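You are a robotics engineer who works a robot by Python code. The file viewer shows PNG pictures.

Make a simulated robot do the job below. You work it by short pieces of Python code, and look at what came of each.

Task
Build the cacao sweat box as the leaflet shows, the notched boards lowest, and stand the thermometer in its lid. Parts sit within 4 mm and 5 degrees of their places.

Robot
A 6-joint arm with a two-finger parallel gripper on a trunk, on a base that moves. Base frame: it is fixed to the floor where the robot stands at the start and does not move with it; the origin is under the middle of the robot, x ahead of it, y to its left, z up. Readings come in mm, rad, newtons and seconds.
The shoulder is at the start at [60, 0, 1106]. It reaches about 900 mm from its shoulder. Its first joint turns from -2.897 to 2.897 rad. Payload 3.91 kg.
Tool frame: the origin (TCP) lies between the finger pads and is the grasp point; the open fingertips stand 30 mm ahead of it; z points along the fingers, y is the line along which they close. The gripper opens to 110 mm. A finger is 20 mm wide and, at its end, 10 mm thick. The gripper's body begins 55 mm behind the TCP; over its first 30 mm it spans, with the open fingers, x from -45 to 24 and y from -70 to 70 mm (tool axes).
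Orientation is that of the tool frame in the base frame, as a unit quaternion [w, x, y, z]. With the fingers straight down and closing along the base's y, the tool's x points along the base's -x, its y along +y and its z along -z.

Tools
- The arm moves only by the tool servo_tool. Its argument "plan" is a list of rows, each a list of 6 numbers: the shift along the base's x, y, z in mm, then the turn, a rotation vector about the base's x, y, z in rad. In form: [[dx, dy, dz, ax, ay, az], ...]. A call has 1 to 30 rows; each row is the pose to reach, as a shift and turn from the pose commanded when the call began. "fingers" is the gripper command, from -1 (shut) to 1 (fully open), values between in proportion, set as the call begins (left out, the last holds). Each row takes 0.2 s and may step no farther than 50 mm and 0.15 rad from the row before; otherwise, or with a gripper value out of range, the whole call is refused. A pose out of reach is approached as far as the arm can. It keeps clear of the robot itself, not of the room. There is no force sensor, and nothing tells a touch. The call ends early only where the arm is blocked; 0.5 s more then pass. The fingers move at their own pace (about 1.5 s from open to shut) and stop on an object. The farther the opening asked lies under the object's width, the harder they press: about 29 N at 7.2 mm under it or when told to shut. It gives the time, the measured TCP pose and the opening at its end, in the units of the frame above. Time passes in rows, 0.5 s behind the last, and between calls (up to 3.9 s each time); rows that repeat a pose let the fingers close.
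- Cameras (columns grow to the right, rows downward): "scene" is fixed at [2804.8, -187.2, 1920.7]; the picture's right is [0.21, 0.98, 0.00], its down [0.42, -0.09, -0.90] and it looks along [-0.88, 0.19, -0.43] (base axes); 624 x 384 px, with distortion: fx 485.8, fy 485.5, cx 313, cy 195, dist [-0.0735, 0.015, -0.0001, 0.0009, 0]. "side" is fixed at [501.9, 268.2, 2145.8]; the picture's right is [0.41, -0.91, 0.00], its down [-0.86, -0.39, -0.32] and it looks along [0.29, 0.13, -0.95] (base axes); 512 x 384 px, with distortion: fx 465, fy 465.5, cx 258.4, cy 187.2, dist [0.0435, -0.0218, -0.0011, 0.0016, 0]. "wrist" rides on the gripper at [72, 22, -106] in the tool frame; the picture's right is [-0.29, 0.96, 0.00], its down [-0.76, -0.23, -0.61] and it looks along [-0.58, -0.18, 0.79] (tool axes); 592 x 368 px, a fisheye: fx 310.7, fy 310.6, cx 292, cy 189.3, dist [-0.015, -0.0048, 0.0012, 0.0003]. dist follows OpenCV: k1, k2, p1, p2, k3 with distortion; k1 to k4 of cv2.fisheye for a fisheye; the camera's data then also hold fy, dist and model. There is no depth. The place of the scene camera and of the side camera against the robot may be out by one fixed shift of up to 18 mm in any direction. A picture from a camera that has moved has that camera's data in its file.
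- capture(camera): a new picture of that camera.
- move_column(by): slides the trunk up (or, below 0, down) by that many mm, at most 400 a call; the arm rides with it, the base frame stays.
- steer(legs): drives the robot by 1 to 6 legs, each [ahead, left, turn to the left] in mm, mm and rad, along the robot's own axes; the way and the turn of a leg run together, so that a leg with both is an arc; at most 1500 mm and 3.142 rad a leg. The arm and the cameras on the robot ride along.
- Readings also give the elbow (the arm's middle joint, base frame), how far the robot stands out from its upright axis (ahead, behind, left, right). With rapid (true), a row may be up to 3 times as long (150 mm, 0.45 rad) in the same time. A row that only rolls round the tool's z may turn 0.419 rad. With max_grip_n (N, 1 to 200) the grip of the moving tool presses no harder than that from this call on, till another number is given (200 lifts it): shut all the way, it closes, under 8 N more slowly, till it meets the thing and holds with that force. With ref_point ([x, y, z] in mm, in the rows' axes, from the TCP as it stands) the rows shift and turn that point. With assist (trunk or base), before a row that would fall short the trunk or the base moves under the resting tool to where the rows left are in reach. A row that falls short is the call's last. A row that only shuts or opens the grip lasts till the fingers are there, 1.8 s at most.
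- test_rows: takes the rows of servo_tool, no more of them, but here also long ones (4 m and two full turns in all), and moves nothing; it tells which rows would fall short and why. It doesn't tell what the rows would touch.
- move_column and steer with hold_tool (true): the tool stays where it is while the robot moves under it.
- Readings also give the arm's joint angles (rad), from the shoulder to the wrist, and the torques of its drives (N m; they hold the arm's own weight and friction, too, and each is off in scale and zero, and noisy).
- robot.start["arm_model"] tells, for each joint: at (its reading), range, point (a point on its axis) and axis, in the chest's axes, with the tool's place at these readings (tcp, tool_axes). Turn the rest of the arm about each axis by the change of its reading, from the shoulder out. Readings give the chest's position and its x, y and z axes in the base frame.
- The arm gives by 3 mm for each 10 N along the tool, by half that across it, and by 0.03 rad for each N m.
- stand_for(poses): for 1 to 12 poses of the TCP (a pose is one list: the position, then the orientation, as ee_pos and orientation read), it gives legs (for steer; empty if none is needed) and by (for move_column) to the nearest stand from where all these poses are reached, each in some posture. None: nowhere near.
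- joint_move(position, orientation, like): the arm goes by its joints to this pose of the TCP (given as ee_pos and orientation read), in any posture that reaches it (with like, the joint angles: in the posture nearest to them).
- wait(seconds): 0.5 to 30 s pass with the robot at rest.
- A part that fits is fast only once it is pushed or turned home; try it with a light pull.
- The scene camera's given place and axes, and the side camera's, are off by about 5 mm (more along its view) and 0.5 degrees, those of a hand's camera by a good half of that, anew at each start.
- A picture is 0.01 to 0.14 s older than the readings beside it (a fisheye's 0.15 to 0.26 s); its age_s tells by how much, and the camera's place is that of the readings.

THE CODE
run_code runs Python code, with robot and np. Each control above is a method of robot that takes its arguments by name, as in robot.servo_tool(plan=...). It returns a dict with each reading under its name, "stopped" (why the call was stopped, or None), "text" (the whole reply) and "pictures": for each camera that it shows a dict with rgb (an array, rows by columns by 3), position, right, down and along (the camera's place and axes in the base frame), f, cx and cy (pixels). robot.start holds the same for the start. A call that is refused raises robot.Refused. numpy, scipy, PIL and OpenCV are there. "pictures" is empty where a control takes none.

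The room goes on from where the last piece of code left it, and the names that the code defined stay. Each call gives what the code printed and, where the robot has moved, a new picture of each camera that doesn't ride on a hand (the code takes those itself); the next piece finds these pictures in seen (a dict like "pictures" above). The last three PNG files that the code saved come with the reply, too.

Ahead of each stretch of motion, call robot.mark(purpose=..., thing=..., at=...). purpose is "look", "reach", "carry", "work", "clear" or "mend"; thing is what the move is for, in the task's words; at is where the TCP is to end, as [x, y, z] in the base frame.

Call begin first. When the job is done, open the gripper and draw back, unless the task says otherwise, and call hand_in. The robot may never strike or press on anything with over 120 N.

Request:
begin()

```text
The code runs in /workdir/runs/start0.
clock: 0.0
ee_pos: [417.8, -195.0, 1184.5]
orientation: [0.001, 0.0, 1.0, 0.0]
finger_gap: 110.0
joint angles: [0.501, 0.295, 0.0, 1.403, 0.0, 1.443, -0.501]
joint torques: [-0.24, -10.96, -0.54, -7.1, 0.02, 0.02, 0.0]
elbow: [130.5, -35.2, 1461.8]
trunk travel left (down, up): [-546.0, 44.0]
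robot x, y, heading: [3.8, -1.5, 0.002]
stands out: [470.0, 296.0, 296.0, 296.0]
chest position: [1.8, 0.5, 1105.3]
chest axes: [[1.0, 0.0, -0.0004], [0.0, 1.0, -0.0001], [0.0004, 0.0001, 1.0]]
at 0 s; pictures: scene, side
```

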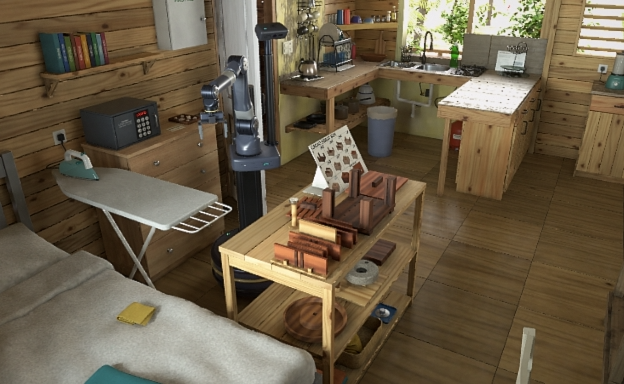

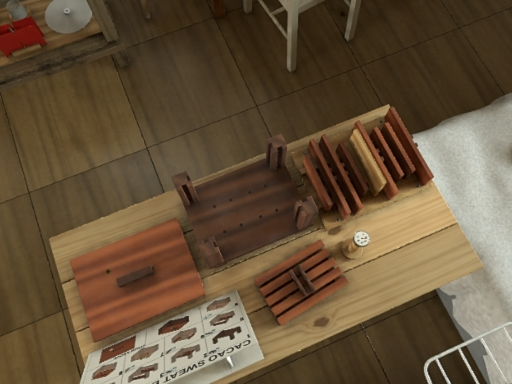

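```python
from PIL import Image
import cv2, json
print(robot.start.keys())
print({k:v for k,v in robot.start.items() if k not in('pictures',)})
P=robot.start['pictures']
for k,v in P.items(): print(k,{a:b for a,b in v.items() if a!='rgb'})
def save(rgb,name,box=None,s=3):
    im=Image.fromarray(rgb)
    if box: im=im.crop(box)
    im=im.resize((int(im.width*s),int(im.height*s)),Image.LANCZOS); im.save(name)
save(P['scene']['rgb'],'a.png',(200,110,440,350),5)
save(P['side']['rgb'],'b.png',(30,90,500,384),3)
w=robot.capture(camera='wrist')
print({a:b for a,b in w['pictures']['wrist'].items() if a!='rgb'})
save(w['pictures']['wrist']['rgb'],'c.png',None,2)
```

```text
dict_keys(['stopped', 'text', 'clock', 'ee_pos', 'orientation', 'finger_gap', 'joint angles', 'joint torques', 'elbow', 'trunk travel left (down, up)', 'robot x, y, heading', 'stands out', 'chest position', 'chest axes', 'pictures', 'arm_model'])
{'stopped': None, 'text': 'clock: 0.0\nee_pos: [417.8, -195.0, 1184.5]\norientation: [0.001, 0.0, 1.0, 0.0]\nfinger_gap: 110.0\njoint angles: [0.501, 0.295, 0.0, 1.403, 0.0, 1.443, -0.501]\njoint torques: [-0.24, -10.96, -0.54, -7.1, 0.02, 0.02, 0.0]\nelbow: [130.5, -35.2, 1461.8]\ntrunk travel left (down, up): [-546.0, 44.0]\nrobot x, y, heading: [3.8, -1.5, 0.002]\nstands out: [470.0, 296.0, 296.0, 296.0]\nchest position: [1.8, 0.5, 1105.3]\nchest axes: [[1.0, 0.0, -0.0004], [0.0, 1.0, -0.0001], [0.0004, 0.0001, 1.0]]', 'clock': 0.0, 'ee_pos': [417.8, -195.0, 1184.5], 'orientation': [0.001, 0.0, 1.0, 0.0], 'finger_gap': 110.0, 'joint angles': [0.501, 0.295, 0.0, 1.403, 0.0, 1.443, -0.501], 'joint torques': [-0.24, -10.96, -0.54, -7.1, 0.02, 0.02, 0.0], 'elbow': [130.5, -35.2, 1461.8], 'trunk travel left (down, up)': [-546.0, 44.0], 'robot x, y, heading': [3.8, -1.5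, 0.002], 'stands out': [470.0, 296.0, 296.0, 296.0], 'chest position': [1.8, 0.5, 1105.3], 'chest axes': [[1.0, 0.0, -0.0004], [0.0, 1.0, -0.0001], [0.0004, 0.0001, 1.0]], 'arm_model': {'at': [0.50039, 0.29461, 0.0, 1.40324, 0.0, 1.44374, -0.50021], 'range': [[-2.86234, 2.86234], [-1.46608, 2.05949], [0.0, 0.0], [0.03491, 2.6529], [-2.86234, 2.86234], [-2.00713, 2.00713], [-3.00197, 3.00197]], 'point': [[59.6, -0.1, -165.4], [59.5, -0.1, 0.2], [87.3, -15.3, 104.7], [127.0, -37.1, 357.2], [217.2, -86.4, 313.9], [416.1, -195.1, 285.0], [416.1, -195.1, 215.0]], 'axis': [[0.0004, 0.0001, -1.0], [0.4797, 0.8774, 0.0003], [0.0, 0.0, 0.0], [0.4797, 0.8774, 0.0003], [0.8704, -0.4758, -0.1264], [0.4797, 0.8774, 0.0002], [0.0004, 0.0, -1.0]], 'slides': [False, False, False, False, False, False, False], 'tcp': [416.2, -195.1, 80.0], 'tool_axes': [[-1.0, 0.0001, -0.0004], [0.0001, 1.0, 0.0], [0.0004, 0.0, -1.0]]}}
scene {'position': array([2804.8, -187.2, 1920.7]), 'right': array([0.2083, 0.9781, 0.    ]), 'down': array([ 0.4204, -0.0895, -0.9029]), 'along': array([-0.8831,  0.1881, -0.4298]), 'f': 485.8, 'cx': 313.0, 'cy': 195.0, 'fy': 485.5, 'dist': array([-0.0735,  0.015 , -0.0001,  0.0009,  0.    ]), 'model': 'radial', 'age_s': 0.08}
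wrist {'position': array([ 346.3, -171.1, 1292.3]), 'right': array([ 0.2908,  0.9568, -0.0024]), 'down': array([ 0.7607, -0.2298,  0.607 ]), 'along': array([ 0.5803, -0.1784, -0.7947]), 'f': 310.7, 'cx': 292.0, 'cy': 189.3, 'fy': 310.6, 'dist': array([-0.015 , -0.0048,  0.0012,  0.0003]), 'model': 'fisheye', 'age_s': 0.233}
side {'position': array([ 501.9,  268.2, 2145.8]), 'right': array([ 0.4142, -0.9102,  0.    ]), 'down': array([-0.8626, -0.3925, -0.3193]), 'along': array([ 0.2906,  0.1322, -0.9477]), 'f': 465.0, 'cx': 258.4, 'cy': 187.2, 'fy': 465.5, 'dist': array([ 0.0435, -0.0218, -0.0011,  0.0016,  0.    ]), 'model': 'radial', 'age_s': 0.056}
{'position': array([ 346.3, -171.1, 1292.3]), 'right': array([ 0.2908,  0.9568, -0.0024]), 'down': array([ 0.7607, -0.2298,  0.607 ]), 'along': array([ 0.5803, -0.1784, -0.7947]), 'f': 310.7, 'cx': 292.0, 'cy': 189.3, 'fy': 310.6, 'dist': array([-0.015 , -0.0048,  0.0012,  0.0003]), 'model': 'fisheye', 'age_s': 0.233}
at 0 s; pictures: a.png, b.png, c.png
```

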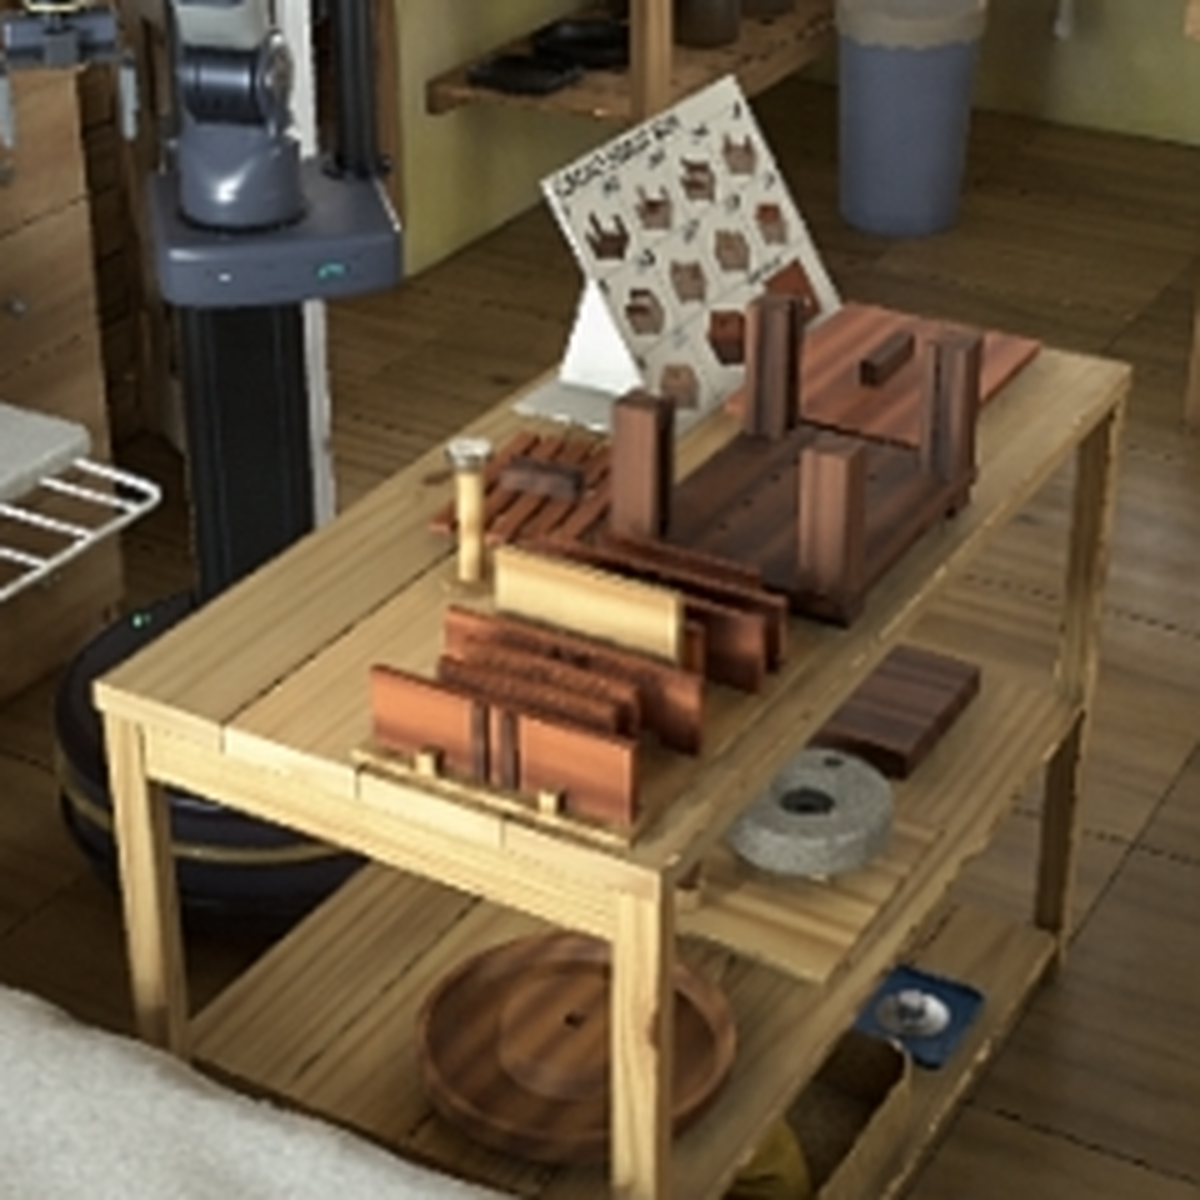

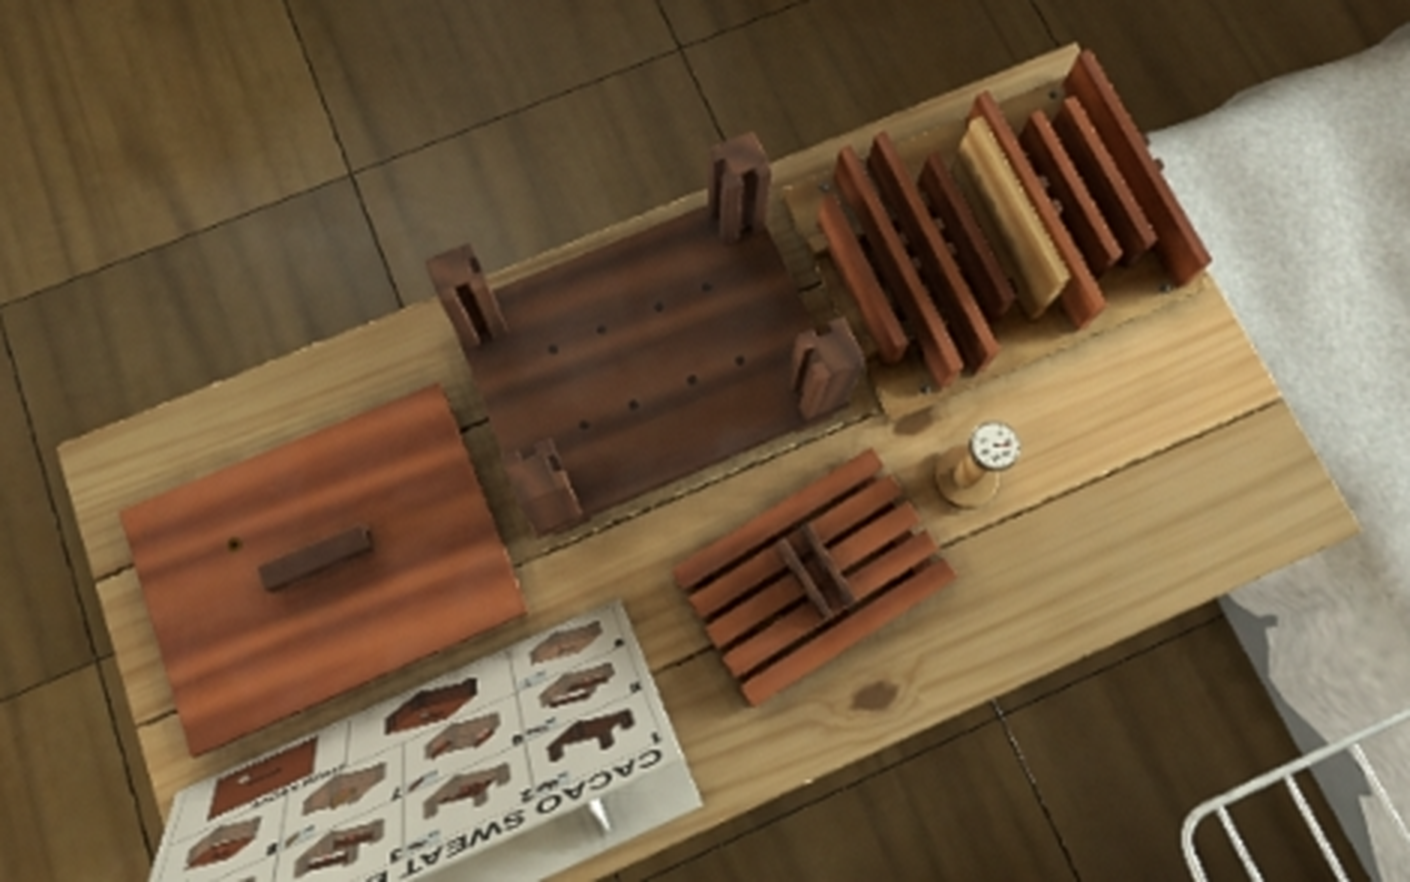

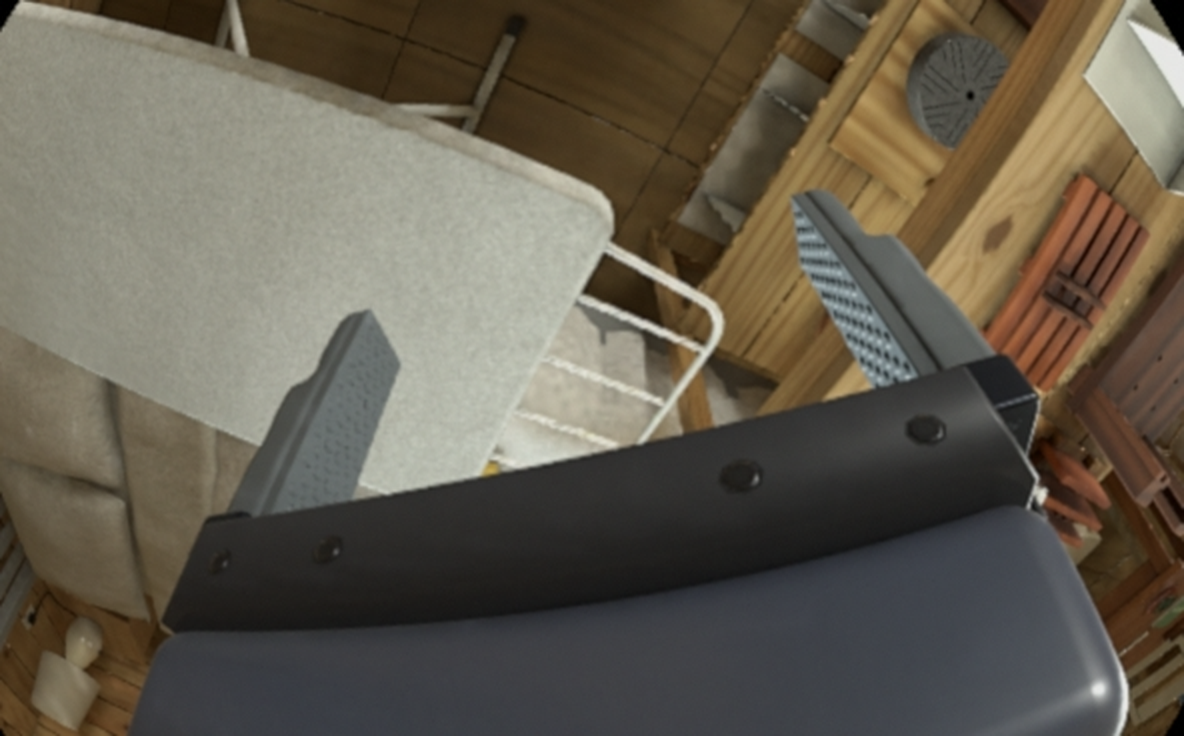

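```python
from scipy.spatial.transform import Rotation as Rot
np.set_printoptions(precision=1,suppress=True,linewidth=160)
def camR(c): 
    R=np.array([c['right'],c['down'],c['along']],float)
    u,s,vt=np.linalg.svd(R); return u@vt
def Kof(c): return np.array([[c['f'],0,c['cx']],[0,c['fy'],c['cy']],[0,0,1.]])
def proj(c,X):
    X=np.atleast_2d(np.array(X,float)); Xc=(X-c['position'])@camR(c).T
    if c['model']=='fisheye':
        r=np.hypot(Xc[:,0],Xc[:,1]); th=np.arctan2(r,Xc[:,2]); k=c['dist']
        td=th*(1+k[0]*th**2+k[1]*th**4+k[2]*th**6+k[3]*th**8)
        s=td/np.maximum(r,1e-9); x=Xc[:,0]*s; y=Xc[:,1]*s
    else:
        x0=Xc[:,0]/Xc[:,2]; y0=Xc[:,1]/Xc[:,2]; k1,k2,p1,p2,k3=c['dist']; r2=x0**2+y0**2
        f=1+k1*r2+k2*r2**2+k3*r2**3
        x=x0*f+2*p1*x0*y0+p2*(r2+2*x0**2); y=y0*f+p1*(r2+2*y0**2)+2*p2*x0*y0
    return np.c_[c['f']*x+c['cx'],c['fy']*y+c['cy']]
def ray(c,uv):
    uv=np.atleast_2d(np.array(uv,float))
    if c['model']=='fisheye':
        x=(uv[:,0]-c['cx'])/c['f']; y=(uv[:,1]-c['cy'])/c['fy']; td=np.hypot(x,y); th=td.copy(); k=c['dist']
        for i in range(20): th=td/(1+k[0]*th**2+k[1]*th**4+k[2]*th**6+k[3]*th**8)
        s=np.sin(th)/np.maximum(td,1e-9); d=np.c_[x*s,y*s,np.cos(th)]
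    else:
        p=cv2.undistortPoints(uv.reshape(-1,1,2),Kof(c),np.array(c['dist'],float)).reshape(-1,2)
        d=np.c_[p,np.ones(len(p))]; d/=np.linalg.norm(d,axis=1)[:,None]
    return d@camR(c)
def onz(c,uv,z):
    d=ray(c,uv); t=(z-c['position'][2])/d[:,2]; return c['position']+d*t[:,None]
def tri(obs):
    A=np.zeros((3,3));b=np.zeros(3)
    for c,uv in obs:
        d=ray(c,uv)[0]; M=np.eye(3)-np.outer(d,d); A+=M; b+=M@c['position']
    X=np.linalg.solve(A,b)
    return X,[proj(c,X)[0]-uv for c,uv in obs]
S0=P['side']; C0=P['scene']; W0=w['pictures']['wrist']
def za(u,v): return np.array([200+(u+.5)/5-.5,110+(v+.5)/5-.5])
def zb(u,v): return np.array([30+(u+.5)/3-.5,90+(v+.5)/3-.5])
pairs={'tab near-right':((95,685),(1360,530)),'tab far-right':((665,872),(1078,43)),'tab far-left':((1130,365),(58,445)),
'thermo':((468,448),(995,445)),'post FR':((835,445),(738,155)),'post NR':((643,398),(835,345)),'post FL':((955,338),(452,265)),'post NL':((775,298),(530,462)),
'leaf corner':((541,183),(703,805)),'lid far-left':((1040,343),(122,515))}
for k,(a,b) in pairs.items(): print(k,*tri([(C0,za(*a)),(S0,zb(*b))]))
caps=[robot.capture(camera='side')['pictures']['side']['rgb'].astype(float) for i in range(6)]
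print([np.abs(c-caps[0]).mean() for c in caps])
Savg=np.mean(caps,0).astype(np.uint8)
caps=[robot.capture(camera='scene')['pictures']['scene']['rgb'].astype(float) for i in range(6)]
Cavg=np.mean(caps,0).astype(np.uint8)
save(Cavg,'a.png',(300,118,380,200),14)
im=Image.fromarray(Savg).crop((75,280,275,384)).rotate(180); im.resize((1400,728),Image.LANCZOS).save('b.png')
save(Savg,'c.png',(280,95,445,245),8)
```

```text
tab near-right [ 957.5 -216.8  816.3] [array([-0.9, -0.2]), array([-1.4, -0.7])]
tab far-right [1334.2  196.4  822.4] [array([-1.5,  0.1]), array([-1.5, -1. ])]
tab far-left [517.8 941.2 819.9] [array([-0.3,  0.1]), array([-0.5, -0.4])]
thermo [850.6 135.4 957.8] [array([-0.4, -0. ]), array([-0.6, -0.4])]
post FR [991.5 439.  997.2] [array([ 0.3, -0.1]), array([0.3, 0.3])]
post NR [863.9 294.6 998.2] [array([-0.4,  0. ]), array([-0.6, -0.4])]
post FL [791.7 623.6 998.2] [array([ 0.3, -0.1]), array([0.4, 0.4])]
post NL [663.6 482.5 999.9] [array([ 0.5, -0.1]), array([0.7, 0.6])]
leaf corner [ 485.5  262.4 1074.8] [array([-3.2, -0.1]), array([-6.2, -4.9])]
lid far-left [486.  842.6 841.4] [array([-0.7,  0.2]), array([-1.2, -0.9])]
[np.float64(0.0), np.float64(0.7984195285373263), np.float64(0.7979888916015625), np.float64(0.7972785101996528), np.float64(0.7993350558810763), np.float64(0.8005099826388888)]
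at 0 s; pictures: a.png, b.png, c.png
```

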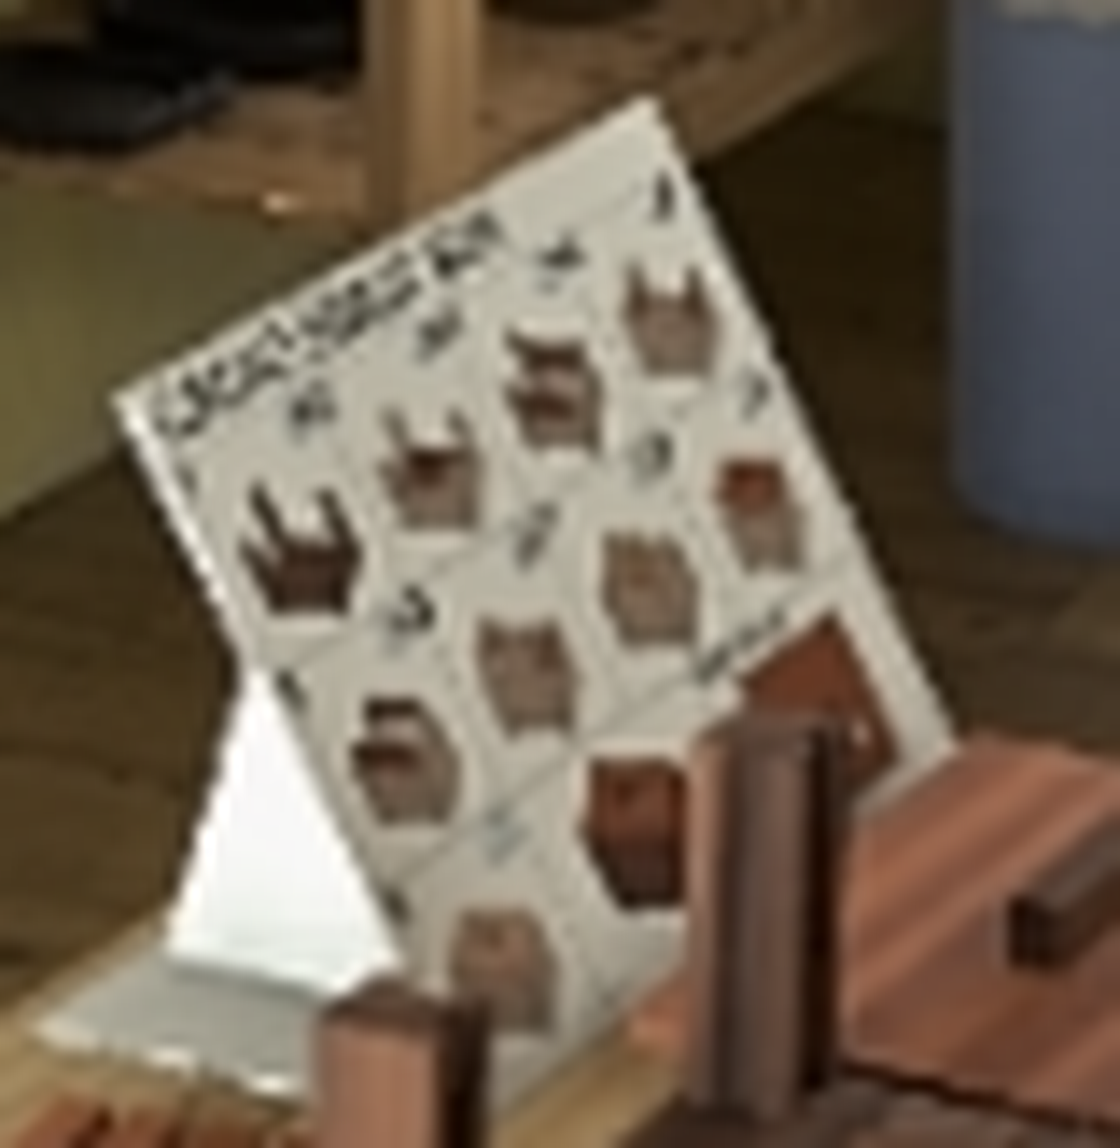

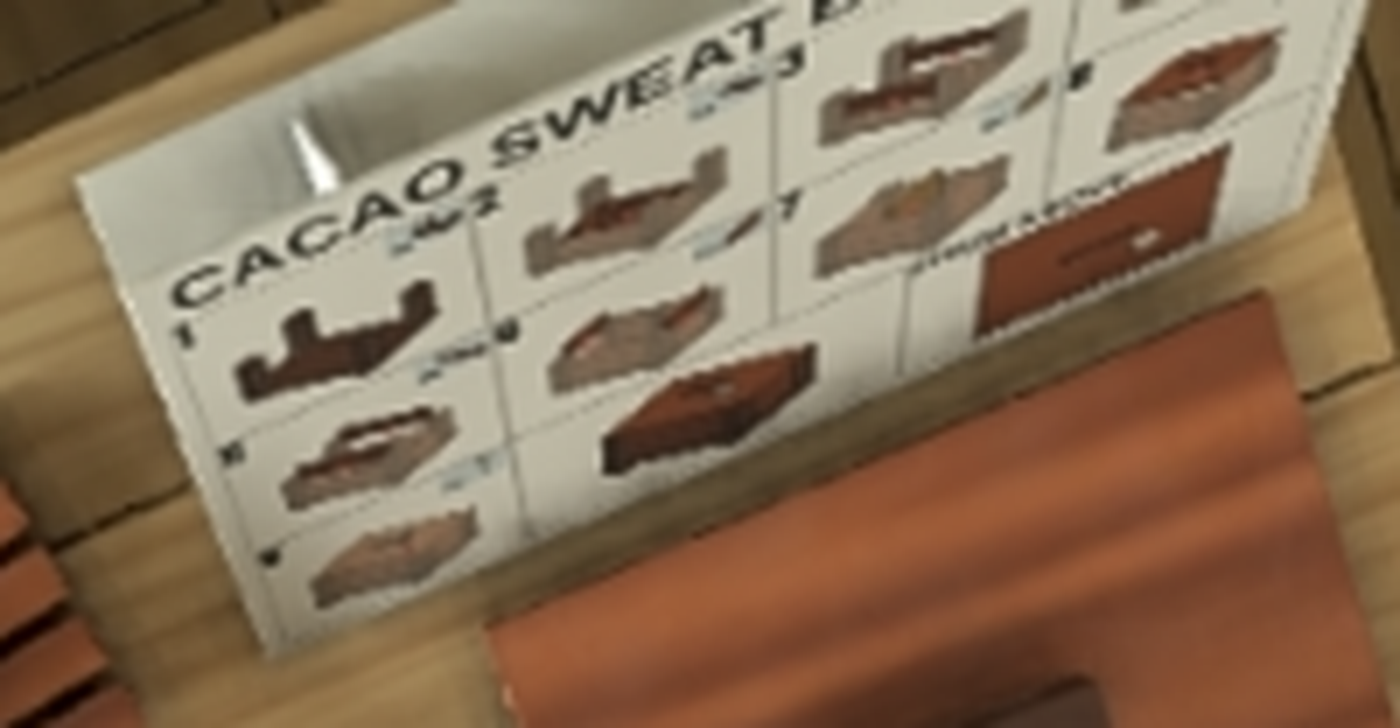

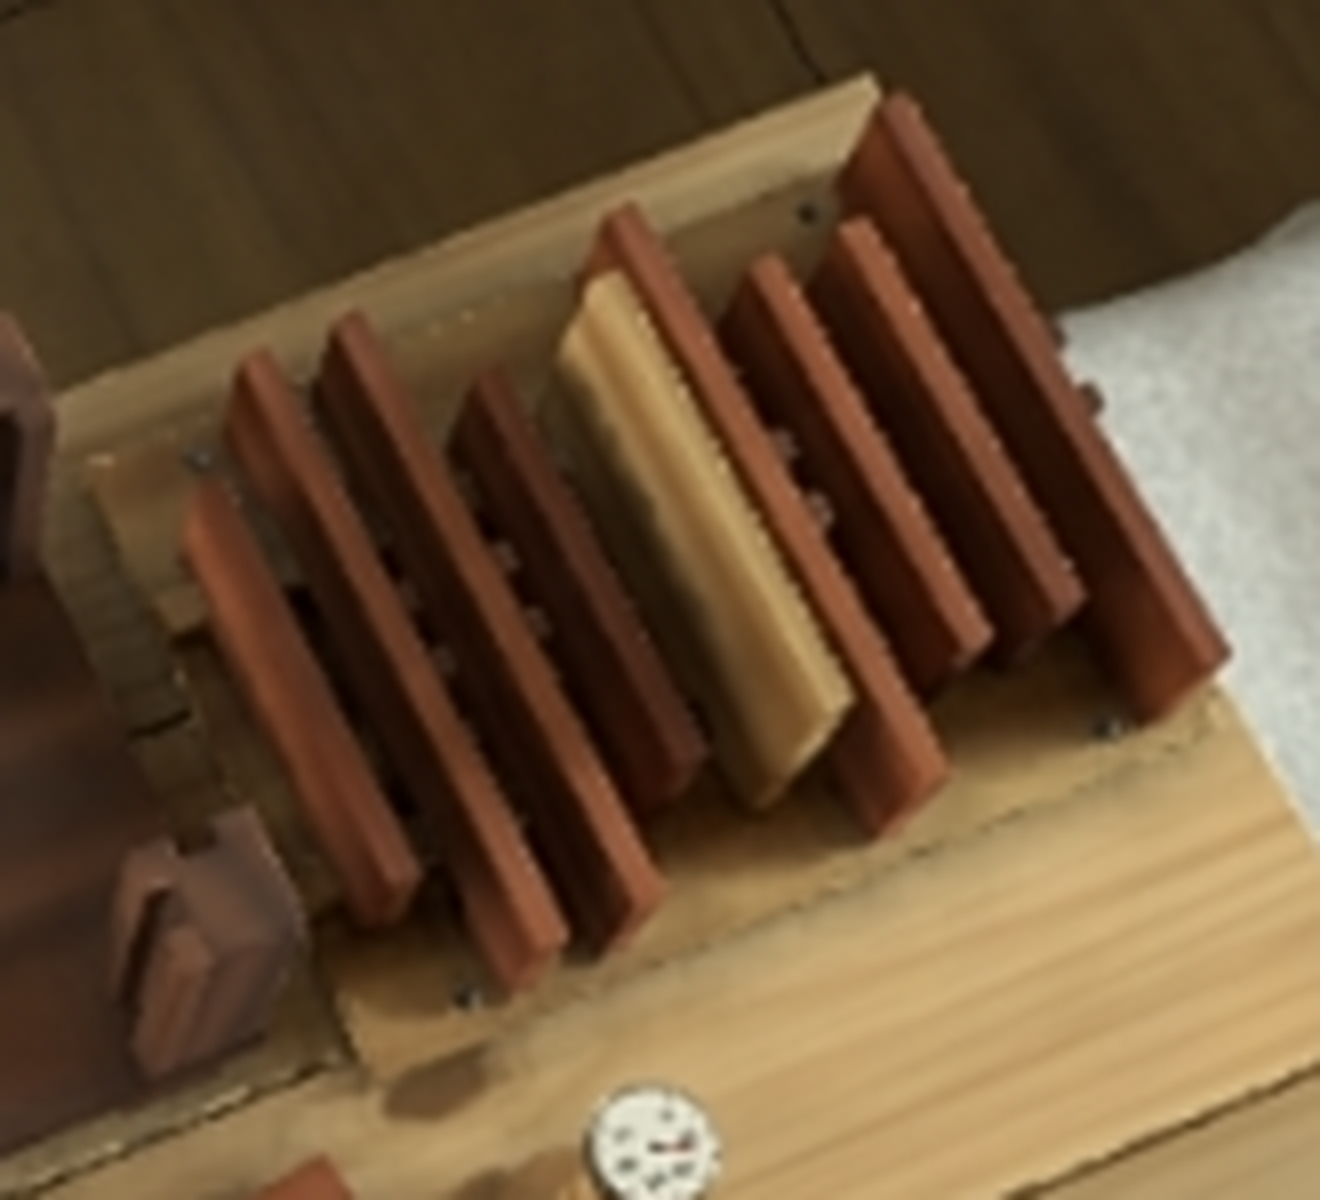

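```python
def zc(u,v,box,s): return np.array([box[0]+(u+.5)/s-.5,box[1]+(v+.5)/s-.5])
def zl(u,v): return np.array([275-1-((u+.5)/7-.5),384-1-((v+.5)/7-.5)])
bx=(300,118)
TL,e=tri([(C0,zc(112,400,bx,14)),(S0,zl(122,280))]);print(TL,e)
BR,e=tri([(C0,zc(965,765,bx,14)),(S0,zl(1305,205))]);print(BR,e)
print('BL',onz(S0,zl(270,660),825),'BR',onz(S0,zl(1305,205),825))
th=np.radians(47.6); U=np.array([np.cos(th),np.sin(th),0]); V=np.array([-np.sin(th),np.cos(th),0]); Z=np.array([0,0,1.])
def T(X): X=np.array(X,float); return np.stack([X@U,X@V,X@Z],-1)
def B(u,v,z): return u*U+v*V+z*Z
def rect(c,rgb,O,ex,ey,wd,ht,s):
    gx,gy=np.meshgrid(np.arange(int(wd*s))/s,np.arange(int(ht*s))/s)
    X=O+gx[...,None]*ex+gy[...,None]*ey
    uv=proj(c,X.reshape(-1,3)).reshape(gx.shape+(2,)).astype(np.float32)
    return cv2.remap(rgb,uv[...,0],uv[...,1],cv2.INTER_CUBIC)
BL=onz(S0,zl(270,660),825)[0]; BR2=onz(S0,zl(1305,205),825)[0]
ex=(BR2-BL)/np.linalg.norm(BR2-BL); ey=BL-TL; print(np.linalg.norm(BR2-BL),np.linalg.norm(ey),ex@ey); ey/=np.linalg.norm(ey)
print(T(TL),T(BL),T(BR2))
Image.fromarray(rect(S0,Savg,TL-10*ex-10*ey,ex,ey,440,320,3)).save('a.png')
Image.fromarray(rect(C0,Cavg,TL-10*ex-10*ey,ex,ey,440,320,3)).save('b.png')
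save(Cavg,'c.png',(262,190,372,290),12)
```

```text
[ 502.9  273.3 1080.2] [array([-0.2,  0. ]), array([-0.4, -0.3])]
[292.4 678.2 813.2] [array([-0.6,  0.1]), array([-1. , -0.8])]
BL [[608.2 385.7 825. ]] BR [[293.7 671.1 825. ]]
424.6936272871426 298.0523084942306 -2.3517375844833466
[ 540.9 -187.1 1080.2] [ 694.9 -189.   825. ] [693.6 235.7 825. ]
at 0 s; pictures: a.png, b.png, c.png
```

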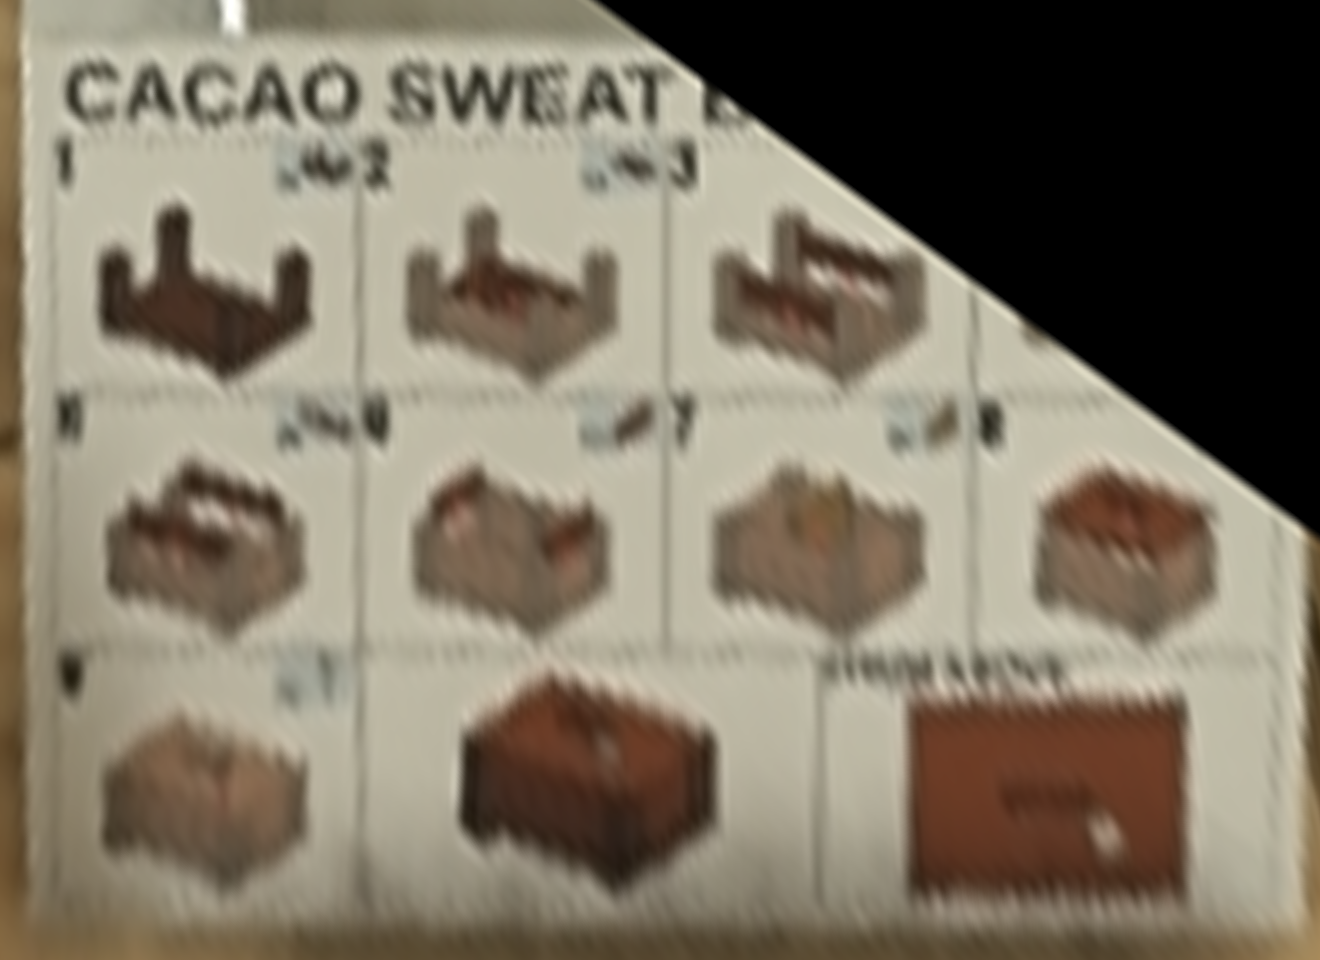

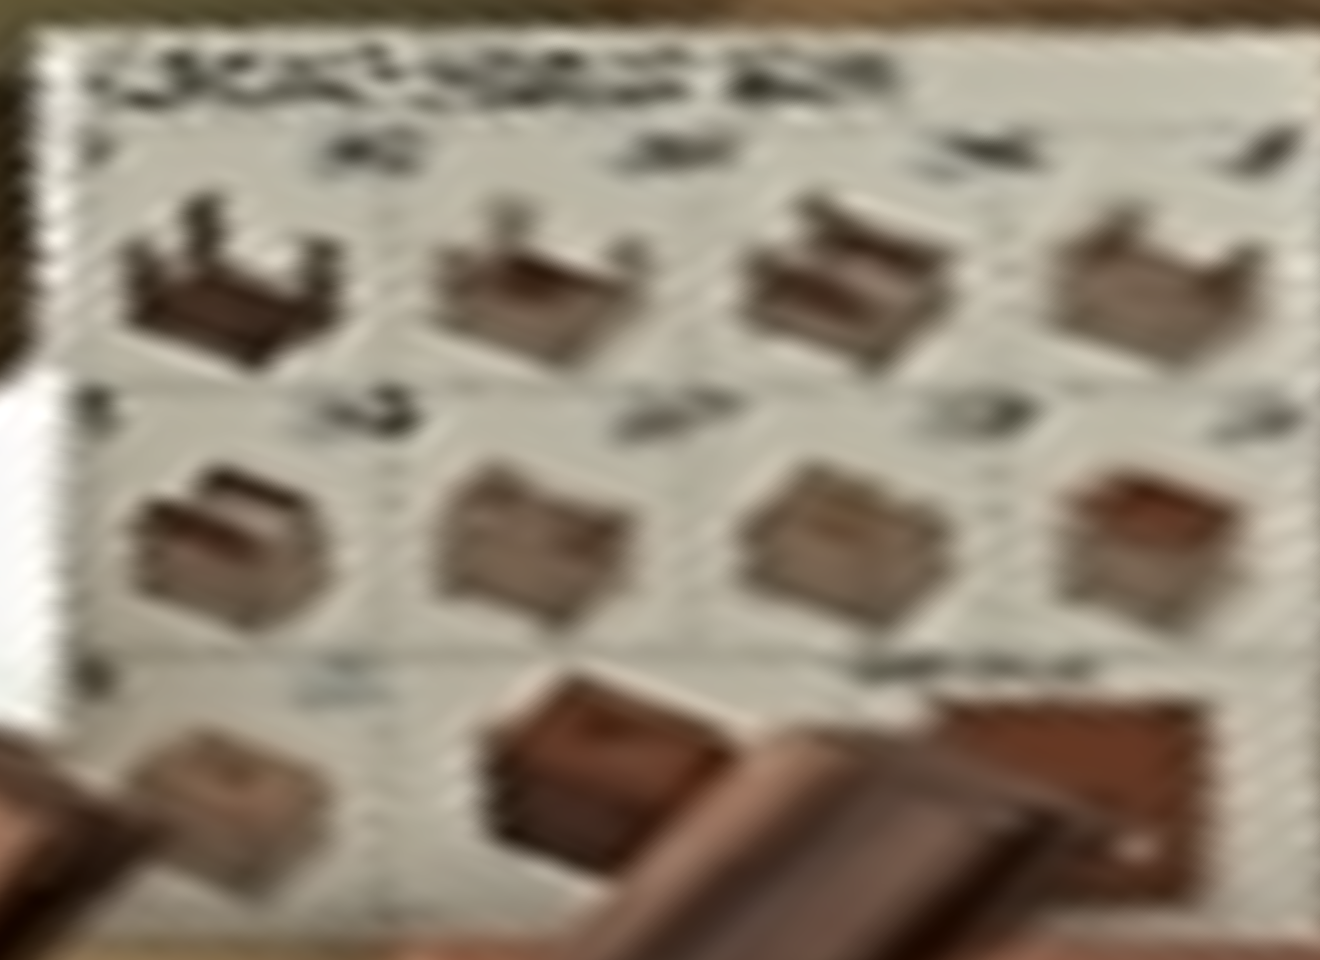

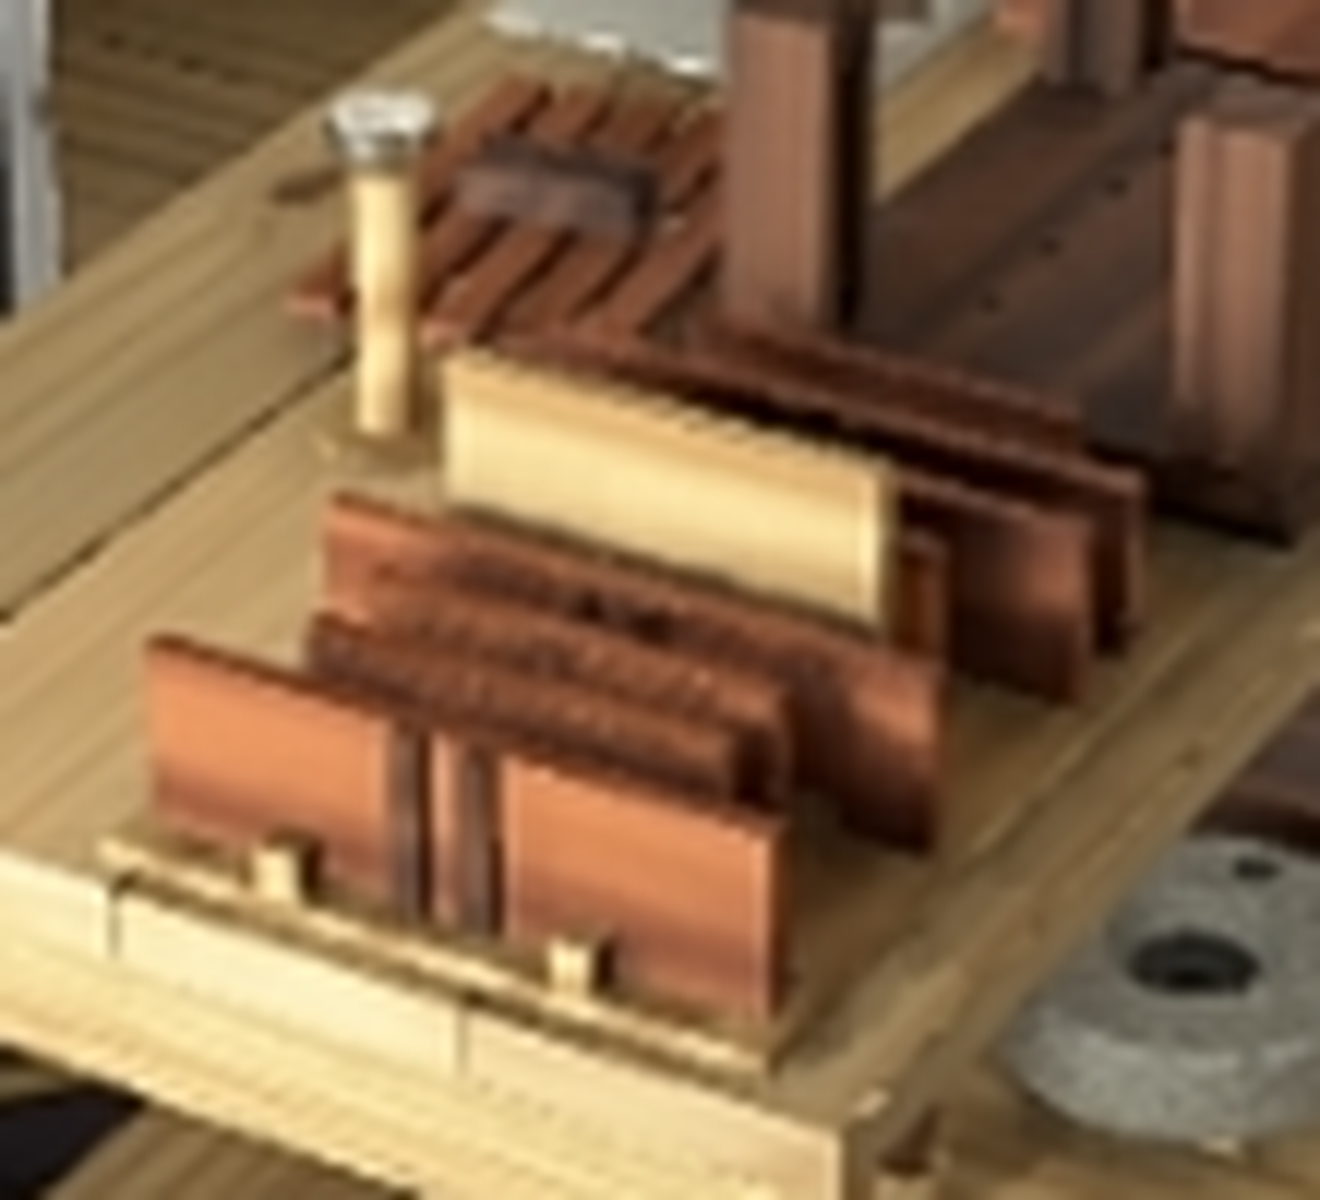

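```python
from PIL import ImageDraw
def topview(c,rgb,z,u0,u1,v0,v1,s,name,grid=50):
    # up = +u, left = +v
    a=rect(c,rgb,B(u1,v1,z),-V,-U,v1-v0,u1-u0,s); im=Image.fromarray(a); d=ImageDraw.Draw(im)
    for u in range(int(np.ceil(u0/grid)*grid),int(u1),grid):
        y=(u1-u)*s; d.line([(0,y),(14,y)],fill=(0,255,255)); d.text((16,y-5),str(u),fill=(0,255,255))
        for v in range(int(np.ceil(v0/grid)*grid),int(v1),grid):
            x=(v1-v)*s; d.line([(x-3,y),(x+3,y)],fill=(0,255,255)); d.line([(x,y-3),(x,y+3)],fill=(0,255,255))
    for v in range(int(np.ceil(v0/grid)*grid),int(v1),grid):
        x=(v1-v)*s; d.line([(x,0),(x,14)],fill=(0,255,255)); d.text((x-10,16),str(v),fill=(0,255,255))
    im.save(name)
topview(S0,Savg,830,0,1100,-1100,350,1,'a.png',100)
topview(S0,Savg,900,700,1060,-900,-450,3,'b.png')
topview(S0,Savg,998,720,1060,-500,-100,3,'c.png')
bs=(262,190); bt=(280,95)
for k,(a,b) in {'L4 near':((150,637),(1215,655)),'L4 far':((783,820),(900,95)),'L3 near':((333,495),(935,770)),'L3 far':((940,662),(622,208)),'D near':((447,357),(843,700)),'D far':((888,467),(605,275)),'L2 far':((1090,520),(350,315)),'L1 far':((1140,475),(255,355)),'S4 far':((735,740),(855,222)),'S3 far':((785,690),(765,258))}.items():
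    X,e=tri([(C0,zc(*a,bs,12)),(S0,zc(*b,bt,8))]); print(k,T(X),e)
```

```text
L4 near [ 759.9 -816.6  900.6] [array([-0.1, -0. ]), array([-0.2, -0.1])]
L4 far [1000.4 -816.4  905.6] [array([-1. ,  0.1]), array([-1. , -0.7])]
L3 near [ 761.  -705.4  901.4] [array([-0.3, -0. ]), array([-0.3, -0.2])]
L3 far [ 999.  -702.5  904.2] [array([-0.6,  0.1]), array([-0.6, -0.4])]
D near [ 787.  -669.9  947.2] [array([-0.2, -0. ]), array([-0.3, -0.2])]
D far [ 960.1 -666.5  950.4] [array([-0.3,  0. ]), array([-0.4, -0.3])]
L2 far [1000. -592.  904.] [array([-0.6,  0.1]), array([-0.7, -0.5])]
L1 far [1000.1 -553.4  903.1] [array([-0.7,  0.1]), array([-0.9, -0.7])]
S4 far [ 961.7 -778.2  902.7] [array([-0.9,  0. ]), array([-1. , -0.6])]
S3 far [ 961.2 -741.8  902.4] [array([-0.7,  0. ]), array([-0.8, -0.5])]
at 0 s; pictures: a.png, b.png, c.png
```

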